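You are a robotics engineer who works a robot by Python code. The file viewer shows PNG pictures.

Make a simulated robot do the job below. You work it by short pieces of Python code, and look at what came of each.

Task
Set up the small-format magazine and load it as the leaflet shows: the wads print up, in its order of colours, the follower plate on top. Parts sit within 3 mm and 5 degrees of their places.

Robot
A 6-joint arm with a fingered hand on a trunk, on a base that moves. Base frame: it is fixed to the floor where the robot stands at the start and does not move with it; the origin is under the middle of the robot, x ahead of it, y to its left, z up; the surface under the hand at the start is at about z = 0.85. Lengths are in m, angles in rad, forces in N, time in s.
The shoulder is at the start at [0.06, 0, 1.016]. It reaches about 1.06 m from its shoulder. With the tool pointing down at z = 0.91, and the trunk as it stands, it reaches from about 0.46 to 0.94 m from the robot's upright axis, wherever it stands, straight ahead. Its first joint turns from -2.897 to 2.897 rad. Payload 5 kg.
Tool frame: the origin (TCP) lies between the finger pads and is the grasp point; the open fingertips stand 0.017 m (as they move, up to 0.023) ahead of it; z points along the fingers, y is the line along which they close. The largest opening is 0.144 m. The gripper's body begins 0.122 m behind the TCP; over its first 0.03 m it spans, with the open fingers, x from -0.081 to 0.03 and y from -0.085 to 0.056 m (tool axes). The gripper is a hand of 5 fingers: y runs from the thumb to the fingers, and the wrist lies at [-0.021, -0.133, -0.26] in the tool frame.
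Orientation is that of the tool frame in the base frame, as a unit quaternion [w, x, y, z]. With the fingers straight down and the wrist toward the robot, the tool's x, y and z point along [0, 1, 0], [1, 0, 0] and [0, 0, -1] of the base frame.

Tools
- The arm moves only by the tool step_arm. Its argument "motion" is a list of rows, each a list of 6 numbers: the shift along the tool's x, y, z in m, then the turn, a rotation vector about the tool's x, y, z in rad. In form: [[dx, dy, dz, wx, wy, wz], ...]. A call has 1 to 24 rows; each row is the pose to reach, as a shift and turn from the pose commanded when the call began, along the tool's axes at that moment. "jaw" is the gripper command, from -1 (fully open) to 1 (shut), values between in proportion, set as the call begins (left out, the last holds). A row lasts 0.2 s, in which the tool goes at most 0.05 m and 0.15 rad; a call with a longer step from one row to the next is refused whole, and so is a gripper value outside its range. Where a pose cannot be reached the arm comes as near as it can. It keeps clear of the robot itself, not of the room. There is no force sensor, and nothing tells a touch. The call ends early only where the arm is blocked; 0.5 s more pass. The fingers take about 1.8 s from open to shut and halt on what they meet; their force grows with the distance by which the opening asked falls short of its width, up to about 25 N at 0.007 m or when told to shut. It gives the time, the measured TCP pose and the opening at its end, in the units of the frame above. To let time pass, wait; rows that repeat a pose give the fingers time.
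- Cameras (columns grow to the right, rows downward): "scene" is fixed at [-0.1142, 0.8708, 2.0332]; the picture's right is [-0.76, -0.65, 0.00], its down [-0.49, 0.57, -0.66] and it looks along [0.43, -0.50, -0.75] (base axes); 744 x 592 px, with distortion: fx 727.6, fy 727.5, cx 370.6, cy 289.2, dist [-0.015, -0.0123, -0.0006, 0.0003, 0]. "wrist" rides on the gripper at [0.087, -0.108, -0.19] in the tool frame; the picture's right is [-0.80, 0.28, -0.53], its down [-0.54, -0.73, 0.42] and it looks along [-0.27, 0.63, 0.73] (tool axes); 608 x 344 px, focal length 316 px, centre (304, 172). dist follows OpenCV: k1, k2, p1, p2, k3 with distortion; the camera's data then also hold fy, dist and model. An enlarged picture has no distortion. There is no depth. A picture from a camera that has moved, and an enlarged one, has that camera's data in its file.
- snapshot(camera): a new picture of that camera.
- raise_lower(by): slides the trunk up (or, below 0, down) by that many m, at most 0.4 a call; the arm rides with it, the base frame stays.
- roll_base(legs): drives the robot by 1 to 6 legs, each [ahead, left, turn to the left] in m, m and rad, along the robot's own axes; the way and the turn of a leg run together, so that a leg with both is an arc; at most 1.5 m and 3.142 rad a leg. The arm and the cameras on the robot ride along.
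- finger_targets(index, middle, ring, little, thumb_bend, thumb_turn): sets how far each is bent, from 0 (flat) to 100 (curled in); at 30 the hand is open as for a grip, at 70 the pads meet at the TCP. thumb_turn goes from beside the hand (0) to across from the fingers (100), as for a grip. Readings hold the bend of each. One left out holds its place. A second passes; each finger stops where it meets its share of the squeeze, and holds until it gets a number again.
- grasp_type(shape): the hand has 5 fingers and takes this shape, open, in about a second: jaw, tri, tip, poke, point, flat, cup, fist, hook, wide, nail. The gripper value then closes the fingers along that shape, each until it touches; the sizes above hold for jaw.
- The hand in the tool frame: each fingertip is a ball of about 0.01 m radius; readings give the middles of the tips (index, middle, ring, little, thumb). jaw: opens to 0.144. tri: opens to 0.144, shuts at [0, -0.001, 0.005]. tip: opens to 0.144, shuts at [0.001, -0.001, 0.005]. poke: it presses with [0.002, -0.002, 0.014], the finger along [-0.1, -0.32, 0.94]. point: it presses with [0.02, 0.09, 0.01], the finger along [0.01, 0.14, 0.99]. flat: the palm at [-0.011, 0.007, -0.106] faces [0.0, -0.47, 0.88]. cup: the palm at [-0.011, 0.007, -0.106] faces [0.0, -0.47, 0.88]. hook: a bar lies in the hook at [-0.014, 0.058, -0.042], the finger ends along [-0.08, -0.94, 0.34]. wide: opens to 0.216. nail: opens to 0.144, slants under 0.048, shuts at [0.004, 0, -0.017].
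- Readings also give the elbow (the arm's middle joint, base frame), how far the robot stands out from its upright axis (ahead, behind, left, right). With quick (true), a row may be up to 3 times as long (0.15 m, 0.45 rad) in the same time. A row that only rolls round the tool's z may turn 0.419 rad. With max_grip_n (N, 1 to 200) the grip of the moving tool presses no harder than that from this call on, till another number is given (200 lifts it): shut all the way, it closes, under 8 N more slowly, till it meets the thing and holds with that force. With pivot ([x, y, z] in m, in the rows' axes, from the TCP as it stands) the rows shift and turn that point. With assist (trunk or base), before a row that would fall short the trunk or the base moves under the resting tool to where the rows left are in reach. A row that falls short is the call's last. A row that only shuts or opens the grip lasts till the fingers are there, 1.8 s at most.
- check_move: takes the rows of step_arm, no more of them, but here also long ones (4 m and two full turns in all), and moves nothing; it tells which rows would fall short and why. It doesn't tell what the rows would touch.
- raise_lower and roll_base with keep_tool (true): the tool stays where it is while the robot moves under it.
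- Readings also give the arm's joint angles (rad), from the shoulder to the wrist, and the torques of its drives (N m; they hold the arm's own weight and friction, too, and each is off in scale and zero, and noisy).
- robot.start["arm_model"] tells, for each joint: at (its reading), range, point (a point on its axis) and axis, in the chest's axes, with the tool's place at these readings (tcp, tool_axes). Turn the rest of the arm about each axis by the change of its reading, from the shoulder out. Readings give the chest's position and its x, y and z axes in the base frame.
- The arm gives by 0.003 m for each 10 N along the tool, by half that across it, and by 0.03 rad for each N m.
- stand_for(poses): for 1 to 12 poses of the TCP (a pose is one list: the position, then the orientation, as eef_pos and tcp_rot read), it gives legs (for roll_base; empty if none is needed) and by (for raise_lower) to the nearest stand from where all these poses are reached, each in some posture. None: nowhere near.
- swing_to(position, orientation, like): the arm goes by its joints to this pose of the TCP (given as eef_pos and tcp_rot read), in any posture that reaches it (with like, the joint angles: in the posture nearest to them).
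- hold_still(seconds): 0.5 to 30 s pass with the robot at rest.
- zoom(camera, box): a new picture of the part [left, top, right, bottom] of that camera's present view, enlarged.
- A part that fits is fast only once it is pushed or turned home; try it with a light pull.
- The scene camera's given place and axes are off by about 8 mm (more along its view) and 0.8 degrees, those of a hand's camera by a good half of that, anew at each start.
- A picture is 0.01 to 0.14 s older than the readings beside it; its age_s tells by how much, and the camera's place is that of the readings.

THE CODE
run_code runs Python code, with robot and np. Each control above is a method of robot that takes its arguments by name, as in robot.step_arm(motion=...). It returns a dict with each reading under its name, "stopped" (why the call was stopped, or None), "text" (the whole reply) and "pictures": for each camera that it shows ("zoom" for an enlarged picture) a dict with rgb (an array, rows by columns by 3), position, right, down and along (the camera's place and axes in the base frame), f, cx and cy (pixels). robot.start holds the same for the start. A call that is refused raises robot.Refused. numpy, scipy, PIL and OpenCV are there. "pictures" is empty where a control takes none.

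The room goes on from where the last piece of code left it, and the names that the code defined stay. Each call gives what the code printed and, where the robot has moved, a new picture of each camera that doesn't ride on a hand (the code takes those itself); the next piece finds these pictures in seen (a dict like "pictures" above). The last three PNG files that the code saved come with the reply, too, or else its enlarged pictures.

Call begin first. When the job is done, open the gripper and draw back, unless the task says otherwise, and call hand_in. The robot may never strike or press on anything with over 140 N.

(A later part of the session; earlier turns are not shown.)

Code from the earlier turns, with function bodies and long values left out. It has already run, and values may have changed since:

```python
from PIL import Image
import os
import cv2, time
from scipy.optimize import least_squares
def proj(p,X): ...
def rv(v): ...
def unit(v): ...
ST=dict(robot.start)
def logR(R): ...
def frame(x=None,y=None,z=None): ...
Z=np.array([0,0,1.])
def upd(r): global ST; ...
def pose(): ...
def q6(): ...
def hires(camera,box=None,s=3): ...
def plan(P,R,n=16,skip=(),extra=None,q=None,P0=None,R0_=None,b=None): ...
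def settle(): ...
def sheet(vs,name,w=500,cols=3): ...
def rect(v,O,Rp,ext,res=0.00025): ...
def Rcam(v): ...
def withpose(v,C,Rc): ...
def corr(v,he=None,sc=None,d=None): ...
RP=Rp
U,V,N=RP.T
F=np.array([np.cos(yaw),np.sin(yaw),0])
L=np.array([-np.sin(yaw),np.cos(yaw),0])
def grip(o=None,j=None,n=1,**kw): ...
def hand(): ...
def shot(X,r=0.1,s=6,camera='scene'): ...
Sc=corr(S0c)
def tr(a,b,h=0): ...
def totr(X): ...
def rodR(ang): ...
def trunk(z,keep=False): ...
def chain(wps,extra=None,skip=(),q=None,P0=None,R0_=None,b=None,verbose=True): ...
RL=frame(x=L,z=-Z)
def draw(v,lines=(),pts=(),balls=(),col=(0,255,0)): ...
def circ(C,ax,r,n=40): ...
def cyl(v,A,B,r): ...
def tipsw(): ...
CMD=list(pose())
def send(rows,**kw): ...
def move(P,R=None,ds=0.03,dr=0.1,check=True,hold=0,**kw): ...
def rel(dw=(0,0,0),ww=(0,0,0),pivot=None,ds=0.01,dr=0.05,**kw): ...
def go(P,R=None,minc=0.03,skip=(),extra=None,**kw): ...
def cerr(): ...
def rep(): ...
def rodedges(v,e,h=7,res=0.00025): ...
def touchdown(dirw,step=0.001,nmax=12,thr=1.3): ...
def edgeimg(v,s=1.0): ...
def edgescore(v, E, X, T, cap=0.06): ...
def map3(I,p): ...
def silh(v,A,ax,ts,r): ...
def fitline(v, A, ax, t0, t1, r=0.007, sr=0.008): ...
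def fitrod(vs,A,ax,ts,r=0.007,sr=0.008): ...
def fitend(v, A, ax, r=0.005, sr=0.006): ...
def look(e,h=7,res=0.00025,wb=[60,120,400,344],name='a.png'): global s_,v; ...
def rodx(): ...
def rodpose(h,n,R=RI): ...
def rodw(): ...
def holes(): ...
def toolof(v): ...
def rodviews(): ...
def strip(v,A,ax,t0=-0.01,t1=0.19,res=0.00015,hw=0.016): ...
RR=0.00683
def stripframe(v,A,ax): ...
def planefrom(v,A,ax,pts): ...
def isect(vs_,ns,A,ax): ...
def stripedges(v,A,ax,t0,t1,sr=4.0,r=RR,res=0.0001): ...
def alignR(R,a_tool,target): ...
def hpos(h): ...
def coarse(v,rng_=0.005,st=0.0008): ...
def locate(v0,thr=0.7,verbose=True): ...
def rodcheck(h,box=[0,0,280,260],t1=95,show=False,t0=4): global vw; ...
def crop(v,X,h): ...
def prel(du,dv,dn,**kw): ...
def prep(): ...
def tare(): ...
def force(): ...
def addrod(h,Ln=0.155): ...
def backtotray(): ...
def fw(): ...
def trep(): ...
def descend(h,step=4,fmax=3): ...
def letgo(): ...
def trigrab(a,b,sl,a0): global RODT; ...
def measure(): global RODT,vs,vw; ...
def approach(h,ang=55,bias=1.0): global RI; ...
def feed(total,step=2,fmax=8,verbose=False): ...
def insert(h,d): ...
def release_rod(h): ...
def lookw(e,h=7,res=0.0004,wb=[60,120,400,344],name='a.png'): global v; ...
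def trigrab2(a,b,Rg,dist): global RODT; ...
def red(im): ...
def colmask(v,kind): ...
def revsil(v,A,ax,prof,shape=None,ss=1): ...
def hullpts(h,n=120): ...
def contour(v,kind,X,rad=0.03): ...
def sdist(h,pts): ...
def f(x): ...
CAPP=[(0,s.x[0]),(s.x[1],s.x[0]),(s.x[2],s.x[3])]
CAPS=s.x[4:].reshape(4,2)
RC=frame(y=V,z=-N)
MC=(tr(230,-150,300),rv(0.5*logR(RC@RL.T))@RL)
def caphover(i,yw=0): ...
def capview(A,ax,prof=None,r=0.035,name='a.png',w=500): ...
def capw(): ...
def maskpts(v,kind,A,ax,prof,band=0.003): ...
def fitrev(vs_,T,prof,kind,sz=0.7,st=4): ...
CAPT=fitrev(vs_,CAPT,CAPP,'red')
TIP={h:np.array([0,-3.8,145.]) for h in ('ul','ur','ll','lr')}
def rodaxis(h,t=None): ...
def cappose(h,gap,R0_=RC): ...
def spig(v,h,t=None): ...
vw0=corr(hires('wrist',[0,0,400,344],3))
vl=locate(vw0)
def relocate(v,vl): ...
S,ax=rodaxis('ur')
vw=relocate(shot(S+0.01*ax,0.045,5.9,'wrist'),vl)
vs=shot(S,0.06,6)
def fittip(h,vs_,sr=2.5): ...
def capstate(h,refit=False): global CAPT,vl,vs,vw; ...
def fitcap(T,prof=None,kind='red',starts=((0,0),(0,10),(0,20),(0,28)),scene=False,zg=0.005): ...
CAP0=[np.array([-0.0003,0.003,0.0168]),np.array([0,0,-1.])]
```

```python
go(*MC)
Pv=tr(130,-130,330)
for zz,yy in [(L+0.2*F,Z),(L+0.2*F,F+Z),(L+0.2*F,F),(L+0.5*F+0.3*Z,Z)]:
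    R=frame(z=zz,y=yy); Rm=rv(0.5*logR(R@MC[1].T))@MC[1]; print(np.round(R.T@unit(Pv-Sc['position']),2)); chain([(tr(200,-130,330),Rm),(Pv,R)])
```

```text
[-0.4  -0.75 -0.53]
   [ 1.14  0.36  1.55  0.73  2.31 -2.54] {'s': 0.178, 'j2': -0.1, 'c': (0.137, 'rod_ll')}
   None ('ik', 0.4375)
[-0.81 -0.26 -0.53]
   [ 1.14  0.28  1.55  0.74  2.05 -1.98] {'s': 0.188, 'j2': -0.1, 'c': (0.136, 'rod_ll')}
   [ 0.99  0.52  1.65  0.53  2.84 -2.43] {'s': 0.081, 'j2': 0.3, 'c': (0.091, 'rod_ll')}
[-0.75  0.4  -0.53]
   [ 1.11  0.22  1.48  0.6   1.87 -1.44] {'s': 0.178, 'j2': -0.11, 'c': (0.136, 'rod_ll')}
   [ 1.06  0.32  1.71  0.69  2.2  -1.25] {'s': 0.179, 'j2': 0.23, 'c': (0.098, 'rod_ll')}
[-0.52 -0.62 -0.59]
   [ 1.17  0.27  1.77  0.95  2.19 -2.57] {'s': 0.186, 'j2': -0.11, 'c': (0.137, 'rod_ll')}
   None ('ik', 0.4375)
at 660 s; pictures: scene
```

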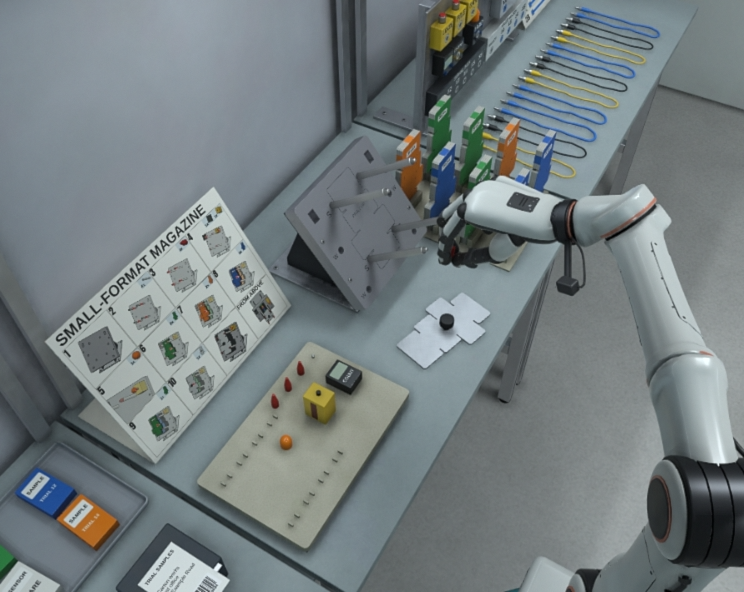

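```python
RV=frame(z=L+0.2*F,y=F+0.25*Z); RVm=rv(0.5*logR(RV@MC[1].T))@MC[1]
go(tr(200,-130,330),RVm); go(Pv,RV); settle(); hand()
P,R=pose(); vw=shot(P,0.03,5.9,'wrist'); vs=shot(P,0.04,6)
CAPT=[np.array([-0.0001,0.0025,0.0150]),unit([0.02,0.42,-0.9])]
def showcap(T,vs_,off=(0,0),w=600,prof=None):
    prof=CAPP if prof is None else prof
    Pt,Rt=toolof(vs_[0]); ims=[]
    for i,v in enumerate(vs_):
        k=w/v['rgb'].shape[1]; v2=dict(v,rgb=cv2.resize(v['rgb'],None,fx=k,fy=k,interpolation=cv2.INTER_CUBIC),f=v['f']*k,cx=(v['cx']+.5)*k-.5,cy=(v['cy']+.5)*k-.5)
        v2['rgb']=(255*(v2['rgb']/255.)**0.6).astype(np.uint8)
        A=Pt+Rt@T[0]+(0 if i==0 else (off[0]*v['right']+off[1]*v['down'])/1000); ax=Rt@T[1]
        v3=draw(v2,[circ(A,ax,prof[0][1]/1000),circ(A+ax*prof[-1][0]/1000,ax,prof[-1][1]/1000)],balls=[(Pt+Rt@np.array(t),0.0105) for t in np.array(ST['fingertips'])[[0,1,4]]] if i else ()); ims.append(v3)
        cv2.polylines(v3['rgb'],[np.round(revsil(v2,A,ax,prof)*16).astype(np.int32)],True,(0,255,0),1,cv2.LINE_AA,4)
    sheet(ims,'a.png',w,len(ims))
showcap(CAPT,[vw,vs])
```

```text
tri 0.0003 [70.0, 71.0, 100.0, 100.0, 71.0, 100.0] [[0.0132, 0.0075, 0.0045], [-0.0124, 0.0078, 0.0039], [-0.0357, -0.0064, -0.0913], [-0.0522, -0.0092, -0.099], [-0.0004, -0.0085, 0.0023]]
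at 665 s; pictures: scene, a.png
```

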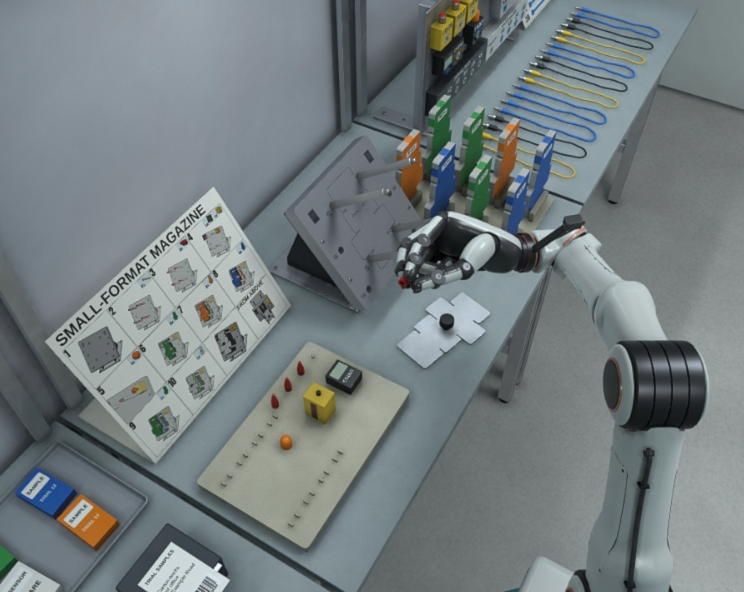

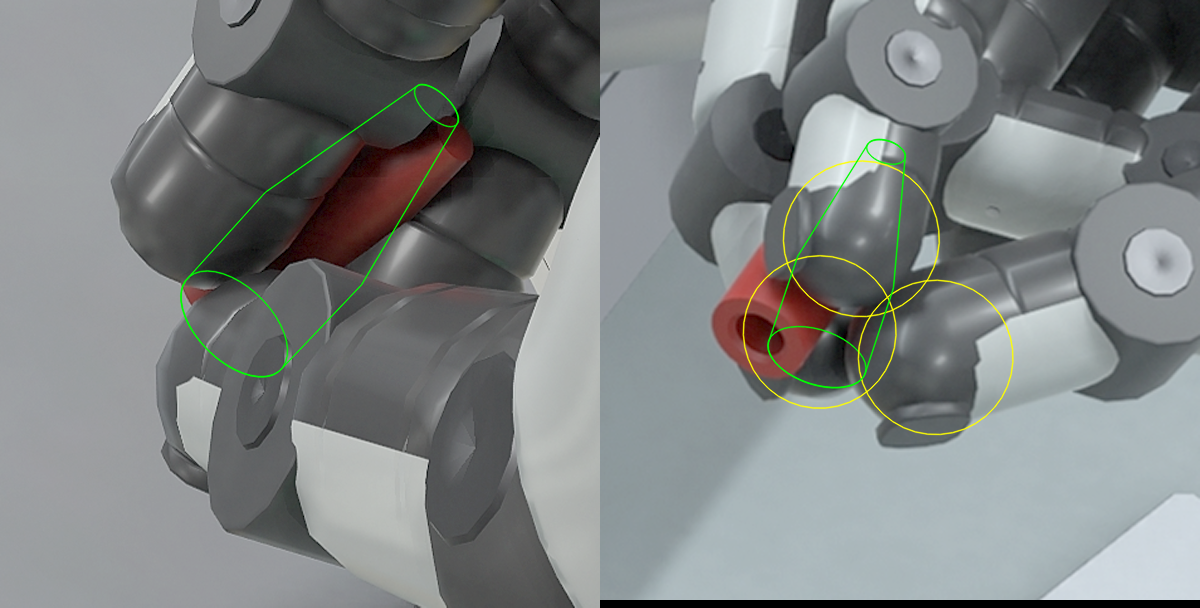

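```python
def redpts(v,X,kind='red',rad=20):
    m=(cv2.GaussianBlur(colmask(v,kind),(0,0),0.7)>0.5).astype(np.uint8); m=cv2.morphologyEx(m,cv2.MORPH_OPEN,np.ones((3,3),np.uint8))
    k=v['f']/np.linalg.norm(X-v['position'])/1000; c0=proj(v,X)[0]
    cs=[c for c in cv2.findContours(m,cv2.RETR_EXTERNAL,cv2.CHAIN_APPROX_NONE)[0] if cv2.contourArea(c)>2*k*k and cv2.pointPolygonTest(c,tuple(map(float,c0)),True)>-rad*k]
    p=np.vstack([c[:,0] for c in cs]).astype(np.float32); return p[::max(1,len(p)//120)],k
def unk(v,x,y,w=600): k=v['rgb'].shape[1]/w; return np.array([(x+.5)*k-.5,(y+.5)*k-.5])
Pt,Rt=toolof(vw); D=[redpts(v,Pt) for v in (vw,vs)]
def un(x): return x[:3]/1000,unit([np.tan(x[3]/57.3),np.tan(x[4]/57.3),-1])
def f(x,c=0.3):
    p,a=un(x); r=[]; off=(x[5]*vs['right']+x[6]*vs['down'])/1000
    for i,(v,(pts,k)) in enumerate(zip((vw,vs),D)):
        d=(sdist(revsil(v,Pt+Rt@p+i*off,Rt@a,CAPP),pts)-0.5)/k; cc=np.where(d>0,c,4*c); r.append(np.sign(d)*np.sqrt(d*d/(1+d*d/cc**2))/0.4)
    r.append((proj(vs,Pt+Rt@p+off)[0]-unk(vs,160,331))/D[1][1]/0.2); r.append((proj(vw,Pt+Rt@(p+0.0354*a))[0]-unk(vw,449,139))/D[0][1]/0.5)
    return np.r_[np.concatenate(r),x[5:7]/0.7]
for x0 in ([0,8,20,0,5],[0,8,20,0,15],[0,5,22,0,0]):
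    s=least_squares(f,np.r_[x0,0,0].astype(float),jac=lambda x:np.array([(f(x+d)-f(x-d))/0.06 for d in np.eye(7)*0.03]).T,max_nfev=60); print(np.round(s.x,2),s.cost)
CAPT=list(un(s.x)); showcap(CAPT,[vw,vs],s.x[5:7])
```

```text
[  2.89   9.47  20.23 -12.91  13.79   0.1    0.22] 59.239807343211076
[  2.89   9.47  20.23 -12.92  13.79   0.1    0.22] 59.239867664346065
[  2.89   9.47  20.23 -12.91  13.79   0.1    0.22] 59.23983648969113
at 665 s; pictures: a.png
```

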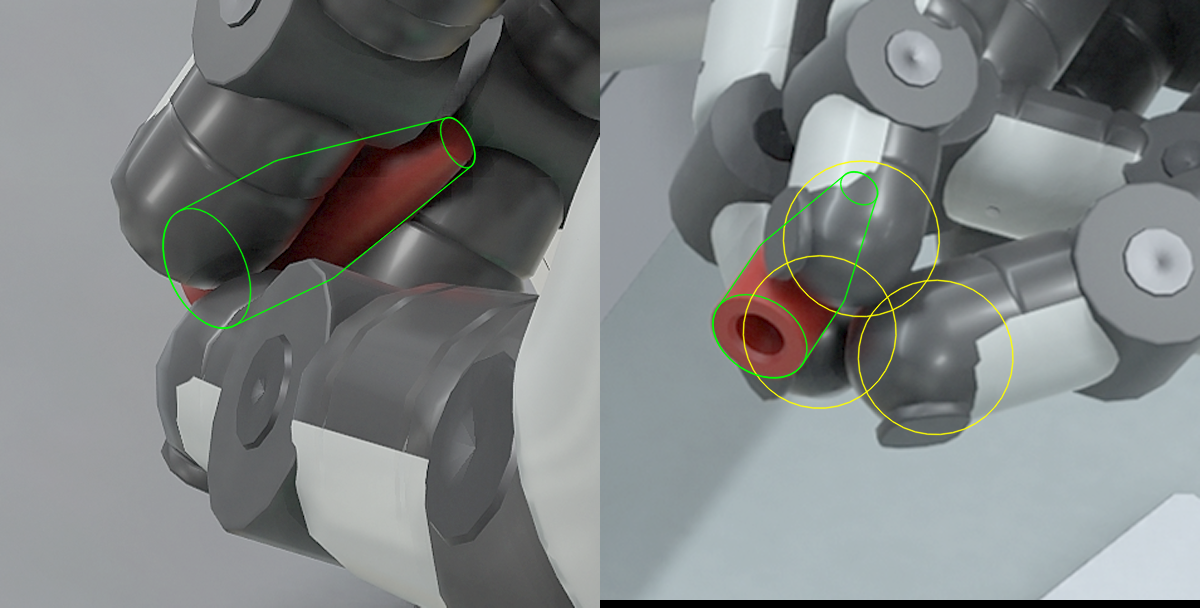

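```python
go(tr(200,-130,330),RVm,dr=0.08); go(*MC,dr=0.08); go(tr(100,0,180),RL,dr=0.08)
Rp_=alignR(RL,CAPT[1],Z); print(plan(tr(*CAPS[3],30)-Rp_@CAPT[0],Rp_,skip=('tray',)))
move(tr(*CAPS[3],70)-Rp_@CAPT[0],Rp_,ds=0.02); move(tr(*CAPS[3],22)-Rp_@CAPT[0],Rp_,ds=0.01); settle(); hand()
P,R=pose(); vw=shot(P-0.012*Z,0.04,5.9,'wrist'); vs=shot(P-0.012*Z,0.045,6)
def pegl(v,i): return cyl(v,tr(*CAPS[i],0),tr(*CAPS[i],7),0.003)
showcap(CAPT,[draw(x,pegl(x,3),col=(0,255,255)) for x in (vw,vs)])
```

```text
(array([ 0.4063,  0.2236,  1.9467,  1.0845,  0.2065, -1.5903]), {'s': 0.045, 'j2': 0.12, 'c': (0.026, 'counter')})
tri 0.0001 [71.0, 71.0, 100.0, 100.0, 70.0, 100.0] [[0.0115, 0.0053, 0.0053], [-0.0127, 0.0054, 0.0044], [-0.0353, -0.0076, -0.0892], [-0.0517, -0.0102, -0.0969], [-0.0007, -0.0058, 0.0033]]
at 677 s; pictures: scene, a.png
```

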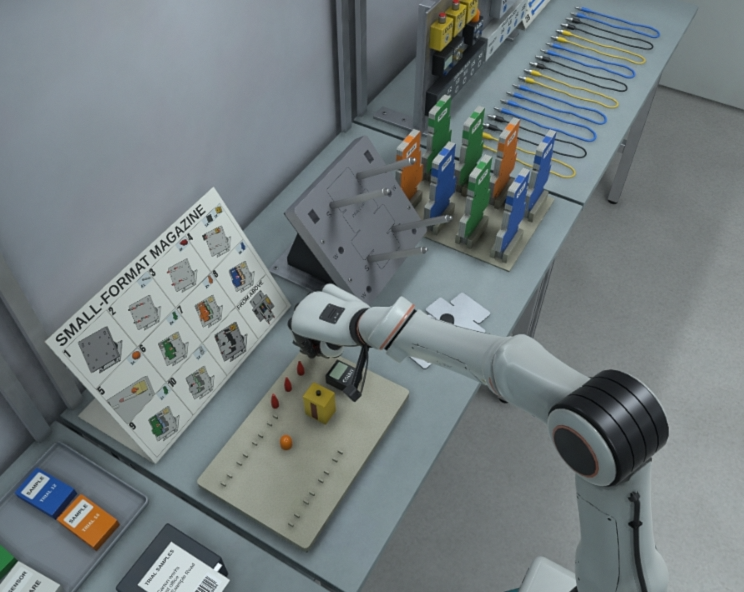

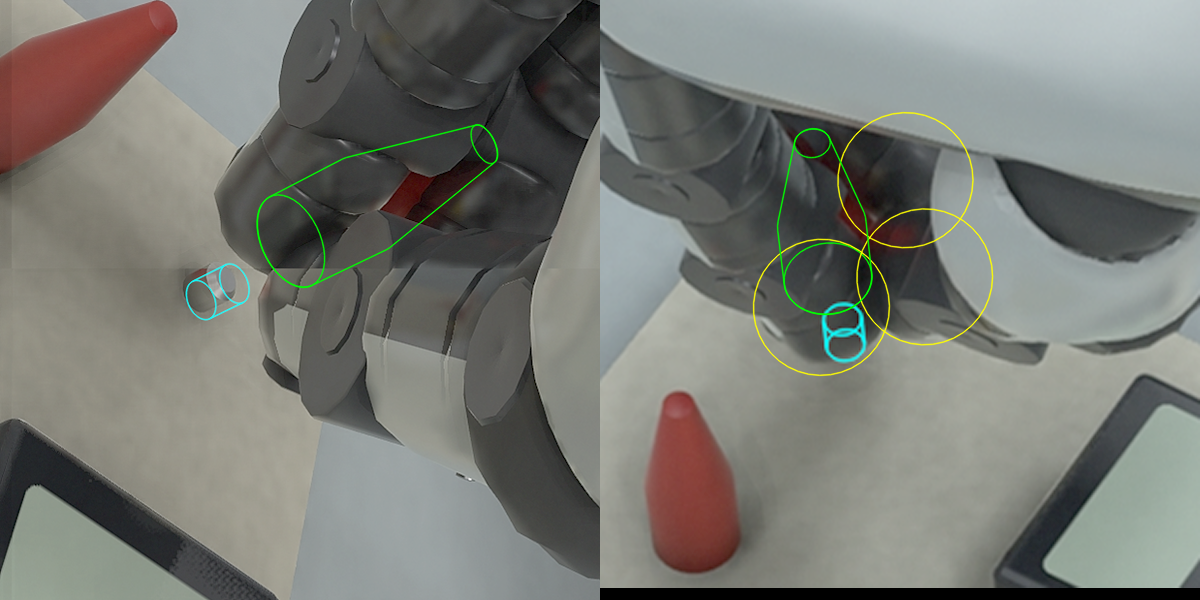

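```python
def bright(v,g=0.6): return dict(v,rgb=(255*(v['rgb']/255.)**g).astype(np.uint8))
R1=rv([0,0,np.radians(70)])@RL@rv([np.radians(-20),0,0])
P1=tr(110,66,62)
print(np.round(R1.T@unit(P1-Sc['position']),2), plan(P1,R1,skip=('tray',)))
R2=rv([0,0,np.radians(50)])@RL@rv([np.radians(-15),0,0]); print(np.round(R2.T@unit(P1-Sc['position']),2), plan(P1,R2,skip=('tray',)))
print(q6(),totr(CMD[0]))
P2=tr(60,-80,62)
for R in (R1,R2): chain([(tr(110,40,90),RL),(tr(90,-80,90),RL),(P2,R)],skip=('tray',))
```

```text
[-0.51 -0.57  0.65] (array([ 0.6259,  0.9583,  0.8086,  0.2375,  2.0878, -2.5992]), {'s': 0.069, 'j2': 0.26, 'c': (-0.028, 'rod_ul')})
[-0.58 -0.32  0.75] (array([ 0.6214,  0.674 ,  1.2478,  0.4982,  1.5487, -2.2645]), {'s': 0.063, 'j2': 0.25, 'c': (0.015, 'rod_ul')})
[ 0.407  0.241  1.944  1.15   0.206 -1.658] [116.1409  57.3382  39.6045]
   [ 0.46  0.28  1.65  0.25  0.77 -0.94] {'s': 0.051, 'j2': 0.24, 'c': (0.021, 'counter')}
   [ 0.54 -0.03  2.03  0.35  0.75 -1.1 ] {'s': 0.169, 'j2': -0.03, 'c': (0.038, 'sensor')}
   [ 0.7   0.48  1.6   0.29  1.9  -2.79] {'s': 0.177, 'j2': -0.01, 'c': (0.026, 'sensor')}
   [ 0.46  0.28  1.65  0.25  0.77 -0.94] {'s': 0.051, 'j2': 0.24, 'c': (0.021, 'counter')}
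   [ 0.54 -0.03  2.03  0.35  0.75 -1.1 ] {'s': 0.169, 'j2': -0.03, 'c': (0.038, 'sensor')}
   [ 0.71  0.28  1.85  0.55  1.49 -2.46] {'s': 0.174, 'j2': -0.02, 'c': (0.026, 'sensor')}
at 677 s; pictures: none, as the robot has not moved
```

```python
R2=rv([0,0,np.radians(45)])@RL@rv([np.radians(-20),0,0]); P1=tr(95,55,62)
print(plan(P1,R2,skip=('tray',)))
go(P1,R2,minc=0.01,skip=('tray',),ds=0.01,dr=0.06); settle(); hand()
P,R=pose(); vw=shot(P,0.035,5.9,'wrist'); vs=shot(P+0.01*R[:,1],0.045,6)
showcap(CAPT,[vw,vs])
```

```text
(array([ 0.641 ,  0.5797,  1.4451,  0.6713,  1.4431, -2.309 ]), {'s': 0.061, 'j2': 0.25, 'c': (0.02, 'counter')})
tri 0.0001 [71.0, 71.0, 100.0, 100.0, 70.0, 100.0] [[0.0115, 0.0043, 0.0051], [-0.0131, 0.0053, 0.004], [-0.0363, -0.006, -0.0927], [-0.0525, -0.0085, -0.0997], [-0.0003, -0.004, 0.0034]]
at 681 s; pictures: scene, a.png
```

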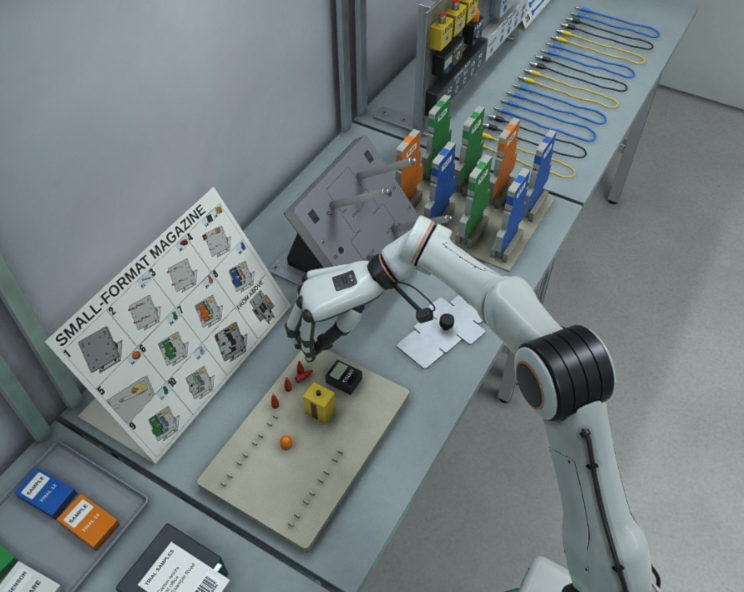

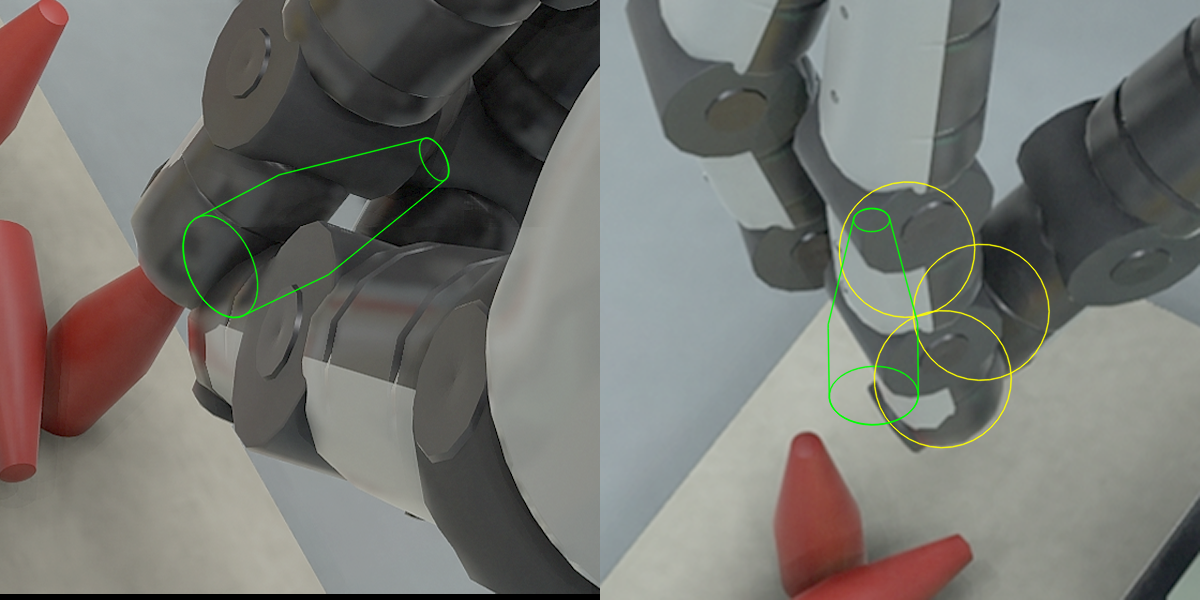

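```python
go(tr(110,20,110),RL,minc=0.01,ds=0.02); grip(0.024,max_grip_n=25); upd(robot.hold_still(seconds=1.5))
look([-0.03,0.15,0.0,0.11],res=0.00022)
```

```text
at 686 s; pictures: scene, a.png
```

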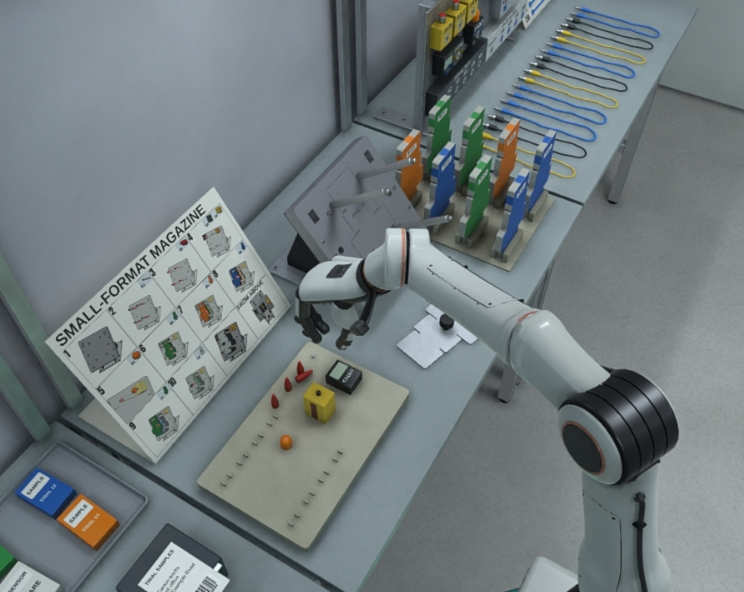

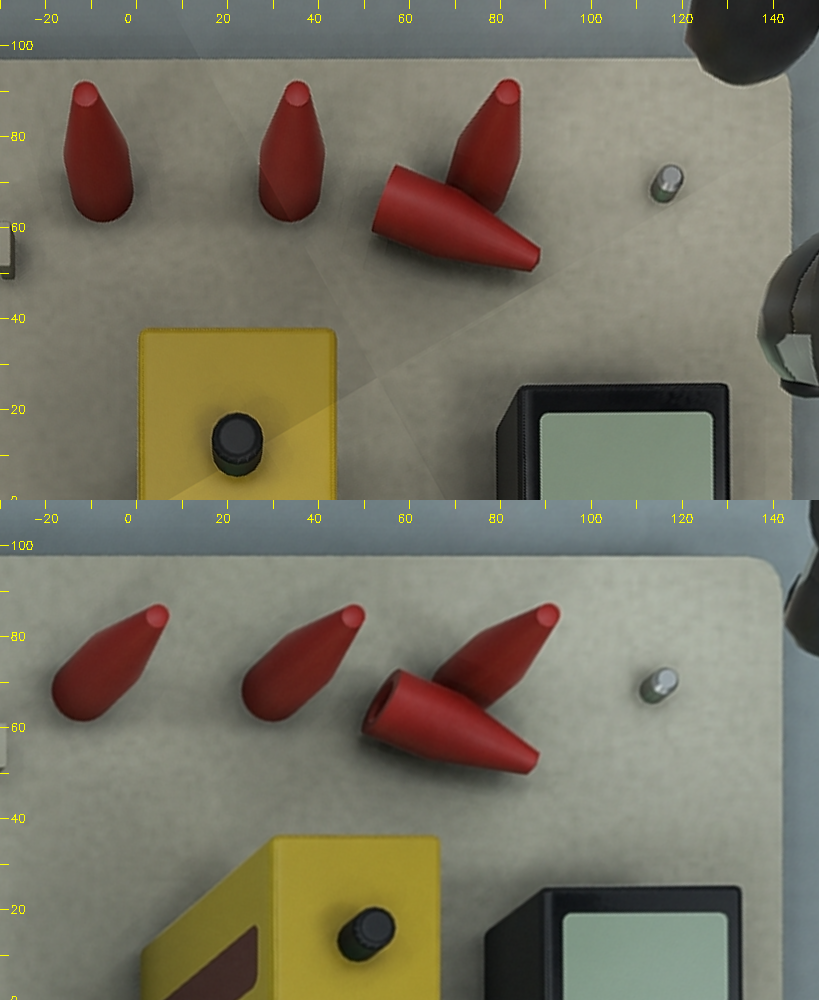

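```python
def caphover(i,yw=0,tilt=-3.5,yo=0.003,op=0.024):
    Rg=rv([0,0,np.radians(yw)])@RL; c=tr(*CAPS[i],0)-yo*Rg[:,1]; Rg=Rg@rv([np.radians(tilt),0,0])
    grip(op,max_grip_n=25); go(c+0.12*Z,Rg,minc=0.015); move(c+0.06*Z,Rg,ds=0.015); settle(); tare()
    return Rg
caphover(0,-15); descend(24,6,2.5); descend(17,1.2,1.5)
capview(tr(*CAPS[0]),Z,w=400);
```

```text
cmd [-9.5 68.5 24. ] d [-0.7 -1.7 -0.6] F [-0.4 -0.8 -0.3] op 0.023
cmd [-9.5 68.5 19.2] d [-0.8 -0.2  1.1] F [-0.1 -0.  -2.2] op 0.0233
touch
at 700 s; pictures: scene, a.png
```

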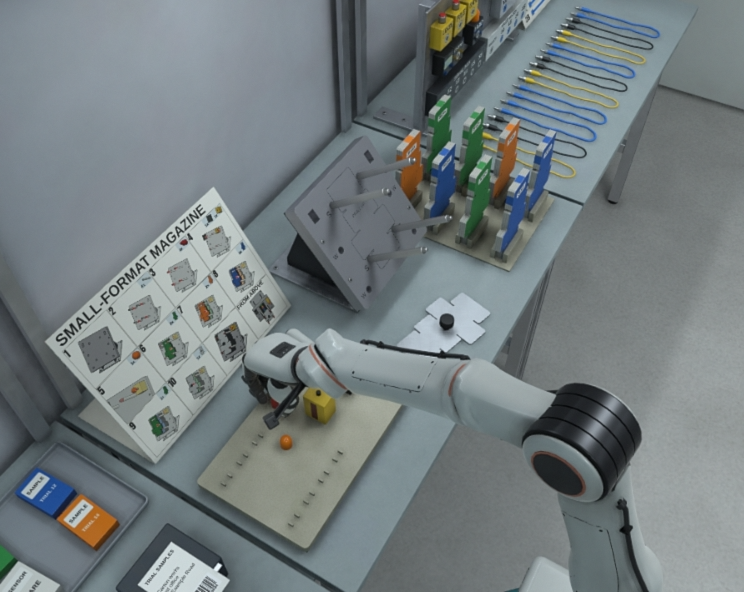

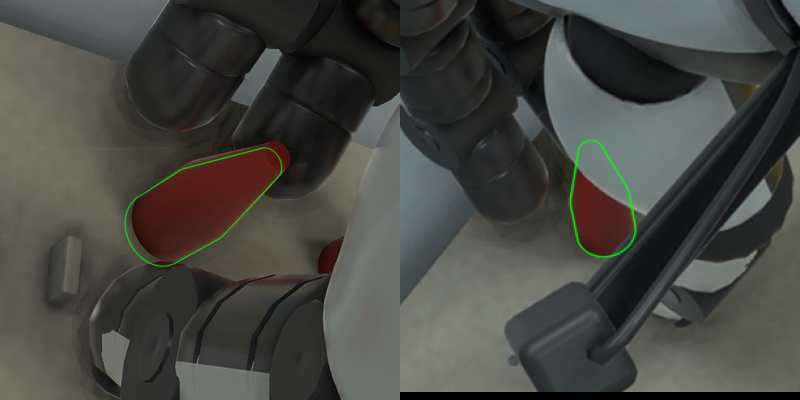

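```python
rel([0,0,0.03],ds=0.008); rel([0,0,0.04],ds=0.02)
upd(robot.grasp_type(shape='nail'))
def nailhover(c,yw,op=0.022):
    Rg=rv([0,0,np.radians(yw)])@RL; c=c-0.0035*Rg[:,0]+0.0008*Rg[:,1]
    grip(op,max_grip_n=25); move(c+0.07*Z,Rg,ds=0.02); move(c+0.04*Z,Rg,ds=0.01); settle(); tare(); return Rg
nailhover(tr(*CAPS[0]),-12); descend(4,6,2); descend(-6.5,1.5,1.5); hand()
capview(tr(*CAPS[0]),Z,w=450);
```

```text
cmd [-5.1 71.4  4. ] d [-1.2 -1.4 -0.2] F [-0.  -0.1 -0.2] op 0.0209
cmd [-5.1 71.4 -6.5] d [-1.3  0.6  1.6] F [-0.2 -1.4 -2.4] op 0.0219
touch
nail 0.0219 [72.0, 93.0, 95.0, 96.0, 50.0, 100.0] [[0.0039, 0.0208, -0.016], [-0.0134, -0.0048, -0.0672], [-0.0359, -0.0103, -0.0796], [-0.0515, -0.0115, -0.0869], [0.0031, -0.0221, -0.0172]]
at 722 s; pictures: scene, a.png
```

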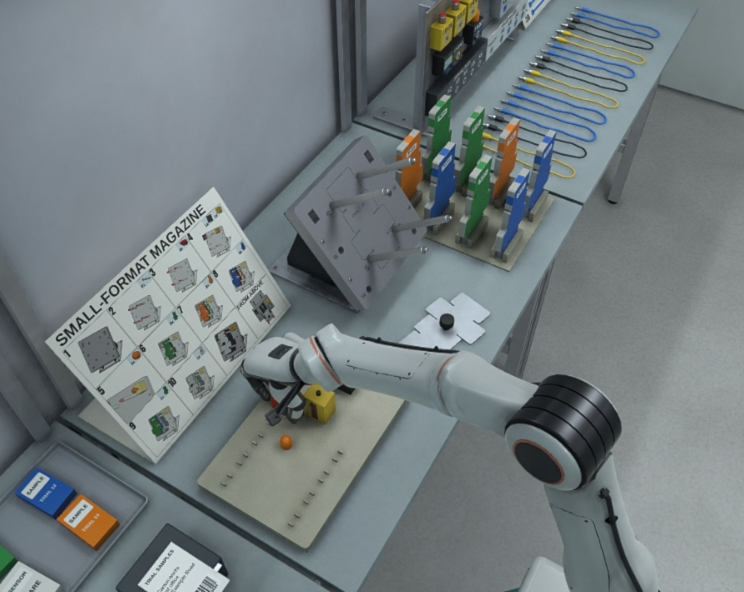

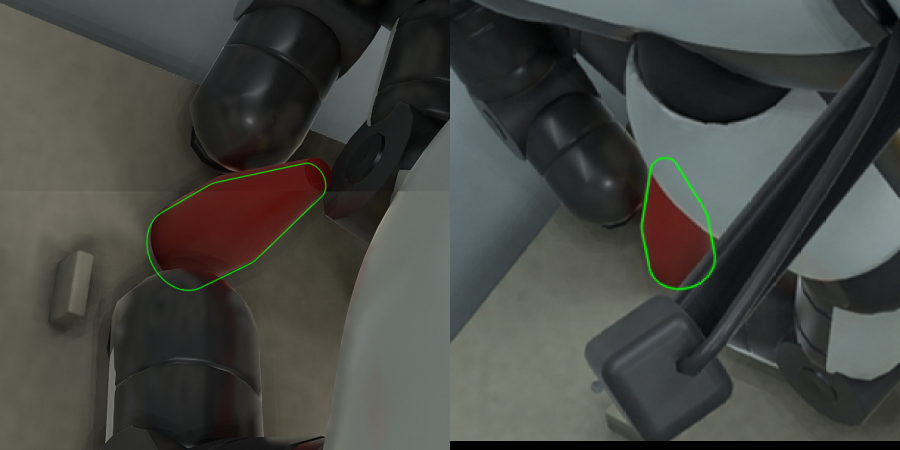

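```python
def camtool():
    # tool pose by way of the picture's own pose data
    return toolof(shot(pose()[0],0.01,5.9,'wrist'))
rel([0,0,0.0005]); grip(j=1,max_grip_n=2.5); settle(); hand()
CAPT=[np.array([0.0035,-0.0008,-0.0052]),np.array([0,0,-1.])]
def fitcap(T,prof=None,kind='red',scene=False,hg=0.011,sg=(1.2,1.2,0.7,4,4),name='a.png'):
    prof=CAPP if prof is None else prof
    P,R=pose(); c=P+R@(T[0]+0.015*T[1]); vs_=[shot(c,0.03,5.9,'wrist')]+([shot(c,0.04,6)] if scene else []); Pt,Rt=toolof(vs_[0])
    G0=T[0]+T[1]*hg; D=[redpts(v,c,kind,8) for v in vs_]
    def un(x):
        a=unit(T[1]+np.array([x[3],x[4],0])/57.3); return G0+x[:3]/1000-hg*a,a
    def f(x,c):
        p,a=un(x); r=[]
        for i,(v,(pts,k)) in enumerate(zip(vs_,D)):
            A=Pt+Rt@p+i*(x[5]*v['right']+x[6]*v['down'])/1000
            d=(sdist(revsil(v,A,Rt@a,prof),pts)-0.5)/k; cc=np.where(d>0,c,3*c); r.append(np.sign(d)*np.sqrt(d*d/(1+d*d/cc**2))/0.3)
        return np.r_[np.concatenate(r),x[:5]/sg,x[5:7]/1.0]
    res=[]
    for c0 in (1.5,0.5):
        x=np.zeros(7)
        for c_ in (c0,0.2):
            s=least_squares(f,x,args=(c_,),jac=lambda x,c:np.array([(f(x+d,c)-f(x-d,c))/0.06 for d in np.eye(7)*0.03]).T,max_nfev=25); x=s.x
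        res.append((s.cost,x))
    cst,x=min(res,key=lambda t:t[0]); p,a=un(x); print('fit',np.round(x,2),round(cst),'->',np.round(p*1000,1),np.round(a[:2]*57.3,1)); ims=[]
    for i,v in enumerate(vs_):
        A=Pt+Rt@p+i*(x[5]*v['right']+x[6]*v['down'])/1000; im=bright(v,0.75)['rgb']
        cv2.polylines(im,[np.round(revsil(v,A,Rt@a,prof)*16).astype(np.int32)],True,(0,255,0),1,cv2.LINE_AA,4); ims.append(dict(rgb=im))
    sheet(ims,name,380,len(ims)); return [p,a]
T1=fitcap(CAPT,name='a.png')
rel([0,0,0.010],ds=0.003); settle(); T2=fitcap(T1,name='b.png'); hand()
upd(robot.hold_still(seconds=10)); T3=fitcap(T2,name='c.png'); hand()
```

```text
nail 0.0112 [74.0, 95.0, 97.0, 98.0, 52.0, 100.0] [[0.005, 0.0153, -0.0159], [-0.0121, -0.0048, -0.0721], [-0.0352, -0.0097, -0.0831], [-0.0512, -0.0109, -0.0911], [0.0031, -0.0173, -0.018]]
fit [-2.02  1.14 -1.74 -1.68  1.87  0.    0.  ] 28 -> [ 1.8 -0.  -6.9] [-1.7  1.9]
fit [ 0.65 -0.96 -0.81  1.39  1.34  0.    0.  ] 19 -> [ 2.2 -1.2 -7.8] [-0.3  3.2]
nail 0.01 [74.0, 96.0, 98.0, 99.0, 52.0, 100.0] [[0.005, 0.0153, -0.0159], [-0.0124, -0.0044, -0.0745], [-0.0345, -0.0092, -0.0845], [-0.0527, -0.0097, -0.0929], [0.0031, -0.0173, -0.018]]
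fit [ 0.32 -0.44 -0.66  0.17 -0.26  0.    0.  ] 18 -> [ 2.5 -1.6 -8.4] [-0.1  3. ]
nail 0.01 [74.0, 96.0, 98.0, 99.0, 52.0, 100.0] [[0.005, 0.0153, -0.0159], [-0.0124, -0.0044, -0.0745], [-0.0345, -0.0092, -0.0845], [-0.0527, -0.0097, -0.0929], [0.0031, -0.0173, -0.018]]
at 735 s; pictures: scene, a.png, b.png, c.png
```

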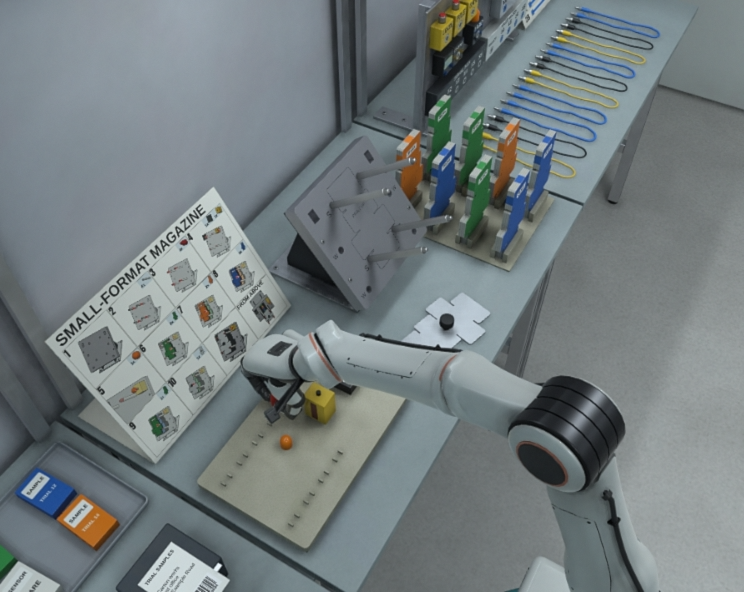

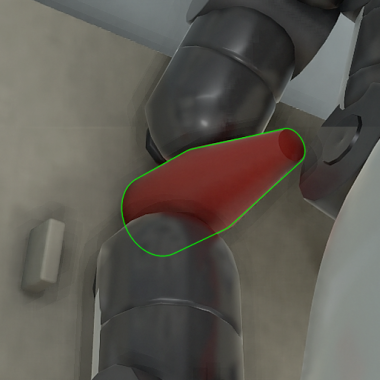

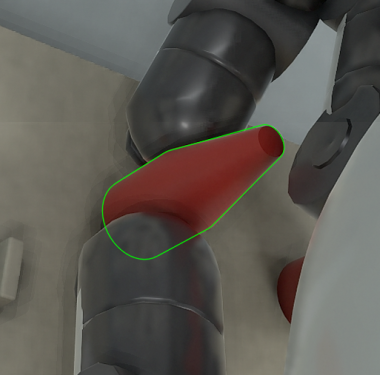

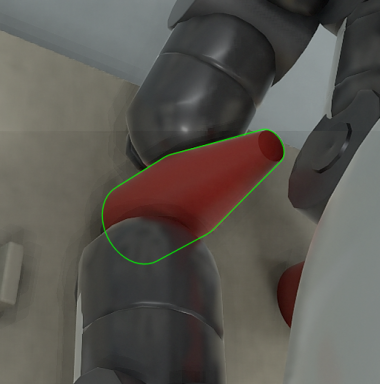

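```python
def capfit(z=-0.0057,**kw):
    T=[np.array([CAPT[0][0],CAPT[0][1],z]),CAPT[1]]; return fitcap(T,sg=(1.5,1.5,0.05,4,4),**kw)
CAPT=capfit()
def capstate(h,refit=False,z=-0.0057):
    global vl,vw,vs,CAPT
    vl=locate(corr(hires('wrist',[0,120,400,344],3)),verbose=False)
    if refit:
        S,ax=rodaxis(h); vw=relocate(shot(S-0.015*ax,0.055,5.9,'wrist'),vl); vs=shot(S-0.02*ax,0.06,6); fittip(h,[vw,vs])
    CAPT=capfit(z)
    Pt,Rt=toolof(vl); S,ax=rodaxis(h); d=Pt+Rt@CAPT[0]-S; g=d@ax; lat=RP.T@(d-g*ax)*1000
    print('lateral',np.round(lat[:2],2),'gap',round(g*1000,1),'tilt',np.round(np.degrees(RP.T@(Rt@CAPT[1]-ax))[:2],1)); return lat,g*1000
def tocap(h):
    move(CMD[0]+0.04*Z,ds=0.01); go(tr(80,0,200),RL,minc=0.0); go(*MC); go(*cappose(h,70)); go(*cappose(h,30),minc=0.0,ds=0.012); settle()
tocap('ur'); lat,g=capstate('ur',True)
```

```text
fit [-2.3   1.44 -0.01 -1.11  4.03  0.    0.  ] 27 -> [ 1.4 -0.1 -5.7] [-1.1  4. ]
edges [0.02 0.24 6.98] 2.0
edges [-0.31  0.14  6.84] 1.86
ur [  0.3693  -3.5046 145.    ]
fit [ 0.02  0.49 -0.    0.02 -0.38  0.    0.  ] 44 -> [ 1.4  0.4 -5.7] [-1.1  3.6]
lateral [-0.58  0.84] gap 27.8 tilt [ 0.4 -0.2]
at 746 s; pictures: scene, a.png
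```

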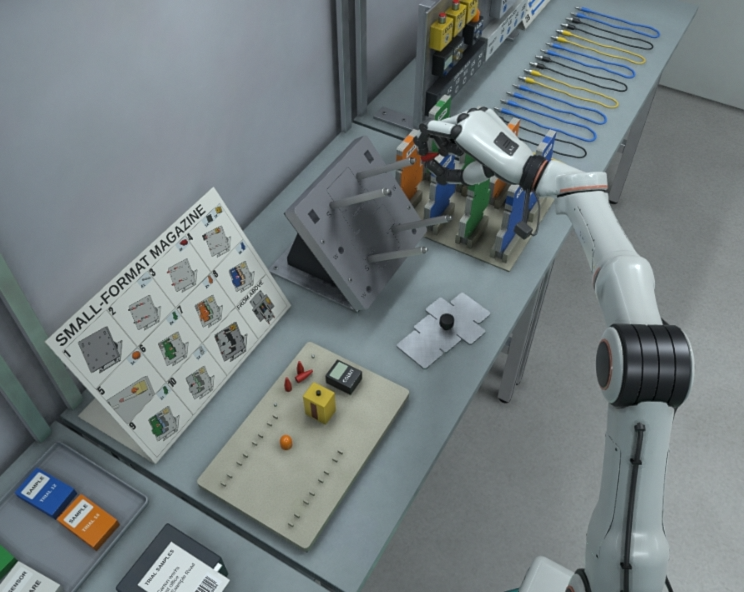

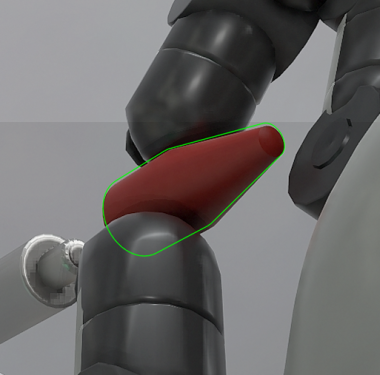

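```python
def capstrips(h,name='a.png',t0=-0.03,t1=0.06):
    global vl,vw,vs
    vl=locate(corr(hires('wrist',[0,120,400,344],3)),verbose=False)
    S,ax=rodaxis(h); vw=relocate(shot(S+0.012*ax,0.045,5.9,'wrist'),vl); vs=shot(S+0.012*ax,0.05,6); ims=[]
    for v in (vw,vs):
        res=0.0001; hw=0.013; im=bright(dict(rgb=rect(v,S,stripframe(v,S,ax),[t0,t1,-hw,hw],res)),0.75)['rgb']
        for o in (-RR,0,RR): im[int(round((hw-o)/res)),::6]=(0,255,0)
        for t in np.arange(t0,t1,0.005): im[:6,int(round((t-t0)/res))]=(255,255,0)
        im[::6,int(round(-t0/res))]=(0,255,0); ims.append(im)
    Image.fromarray(np.vstack(ims)).save(name)
    print('up in strips (u,v):',[np.round((RP.T@stripframe(v,S,ax)[:,1])[:2],2) for v in (vw,vs)])
S,ax=rodaxis('ur'); rel(-RP@lat/1000-(g-13)/1000*ax,ds=0.004); settle(); capstrips('ur')
```

```text
up in strips (u,v): [array([-0.81,  0.58]), array([0.4 , 0.92])]
at 748 s; pictures: scene, a.png
```

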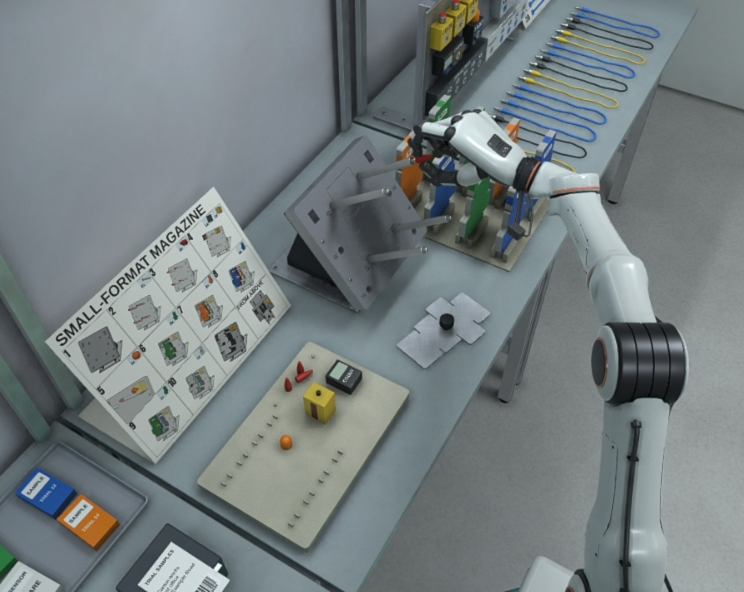

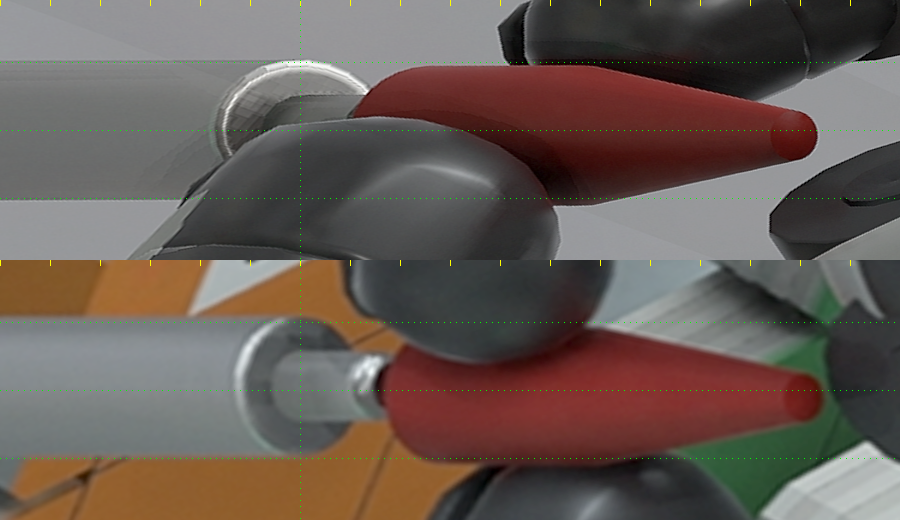

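```python
def colmask(v,kind):
    im=v['rgb'].astype(np.float32); r,g,b=im[...,0],im[...,1],im[...,2]
    if kind=='red': return np.clip(((r-g-1.3*np.abs(g-b))/(r+12)-0.1)/0.4,0,1)
    if kind=='orange': return np.clip(((r-b)/(r+12)-0.3)/0.3,0,1)*(r>1.35*g)
def stripoffs(v,S,ax):
    res=0.0001; hw=0.013; t0,t1=-0.01,0.075
    m=colmask(dict(rgb=rect(v,S,stripframe(v,S,ax),[t0,t1,-hw,hw],res)),'red')>0.5
    m=cv2.morphologyEx(m.astype(np.uint8),cv2.MORPH_OPEN,np.ones((7,7),np.uint8)); n,lab,st,_=cv2.connectedComponentsWithStats(m); m=lab==1+np.argmax(st[1:,4])
    xs=np.nonzero(m.any(0))[0]; w=v['position']-S; cot=(w@ax)/np.linalg.norm(w-(w@ax)*ax)
    tend=(t0+xs.max()*res)*1000-2.5*abs(cot); gap=tend-35.4; T=[];Cc=[];Wd=[]
    for x in xs:
        t=(t0+x*res)*1000-gap; ys=np.nonzero(m[:,x])[0]
        if 19<t<34: T.append(t); Cc.append((hw-(ys.min()+ys.max())/2*res)*1000); Wd.append((ys.max()-ys.min())*res*1000)
    T,Cc=np.array(T),np.array(Cc); p=np.polyfit(T,Cc,1); rs=np.std(np.polyval(p,T)-Cc)
    return gap,np.polyval(p,26),p[0],rs
def stripstate(h):
    capstrips(h); S,ax=rodaxis(h); rows=[];rhs=[];sl=[];gs=[]
    for v in (vw,vs):
        import io,contextlib
        with contextlib.redirect_stdout(io.StringIO()): e=stripedges(v,S,ax,-28,-9,sr=2.5)
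        ro=np.mean([e[0][1],e[1][1]]); gap,c,s,rs=stripoffs(v,S,ax); print(' rod %.2f cap %.2f slope %.1f deg gap %.1f rs %.2f'%(ro,c,s*57.3,gap,rs))
        rows.append((RP.T@stripframe(v,S,ax)[:,1])[:2]); rhs.append(c-ro); sl.append(s); gs.append(gap)
    d=np.linalg.solve(rows,rhs); t=np.linalg.solve(rows,sl); print('cone offset',np.round(d,2),'tilt',np.round(t*57.3,1),'mouth',np.round(d-26*t,2)); return d,t,np.mean(gs)
prel(0,1.1,-1.5); settle(); d,t,g=stripstate('ur')
```

```text
up in strips (u,v): [array([-0.81,  0.59]), array([0.4 , 0.92])]
 rod -0.05 cap 0.47 slope -1.0 deg gap 11.6 rs 0.06
 rod 0.30 cap 0.12 slope 0.5 deg gap 12.2 rs 0.07
cone offset [-0.59  0.06] tilt [1.3 0. ] mouth [-1.19  0.05]
at 749 s; pictures: scene, a.png
```

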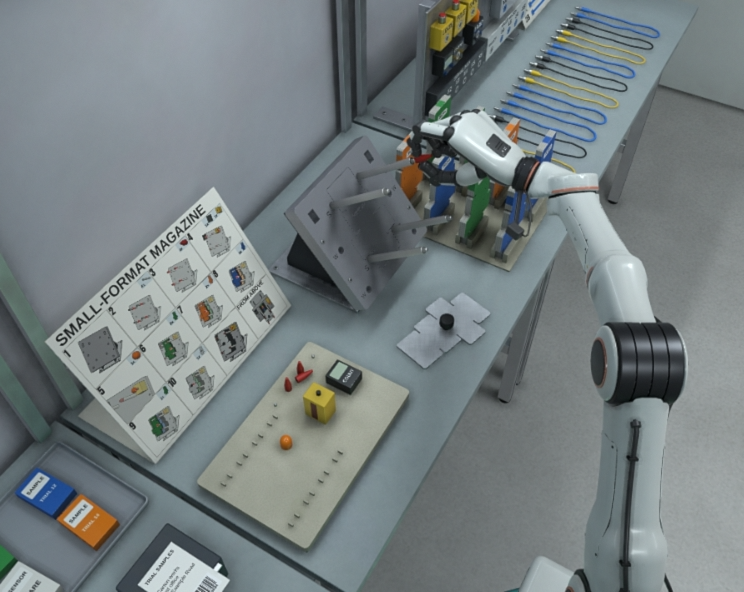

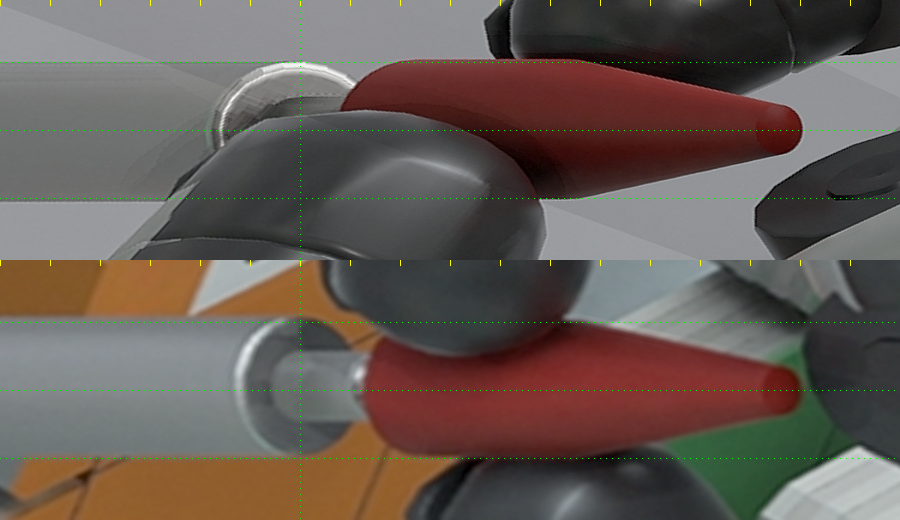

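```python
def axfeed(h,total,step=1.5,fmax=2.5):
    S,ax=rodaxis(h); done=0; log=[]
    while done<total-1e-6:
        s=min(step,total-done); rel(-s/1000*ax); settle(); done+=s; f=force(); log.append(round(float(f[2]),1))
        if -f[2]>fmax: print(log,'force stop'); return done
    print(log); return done
prel(0.5,0.2,-1); settle(); tare()
axfeed('ur',6); d,t,g=stripstate('ur')
```

```text
[-1.5, 0.1, -0.9, -2.2]
up in strips (u,v): [array([-0.81,  0.58]), array([0.4 , 0.92])]
 rod -0.20 cap 0.15 slope -0.9 deg gap 7.1 rs 0.06
 rod 0.40 cap 0.28 slope 0.4 deg gap 7.6 rs 0.05
cone offset [-0.4   0.05] tilt [ 1. -0.] mouth [-0.88  0.06]
at 753 s; pictures: scene, a.png
```

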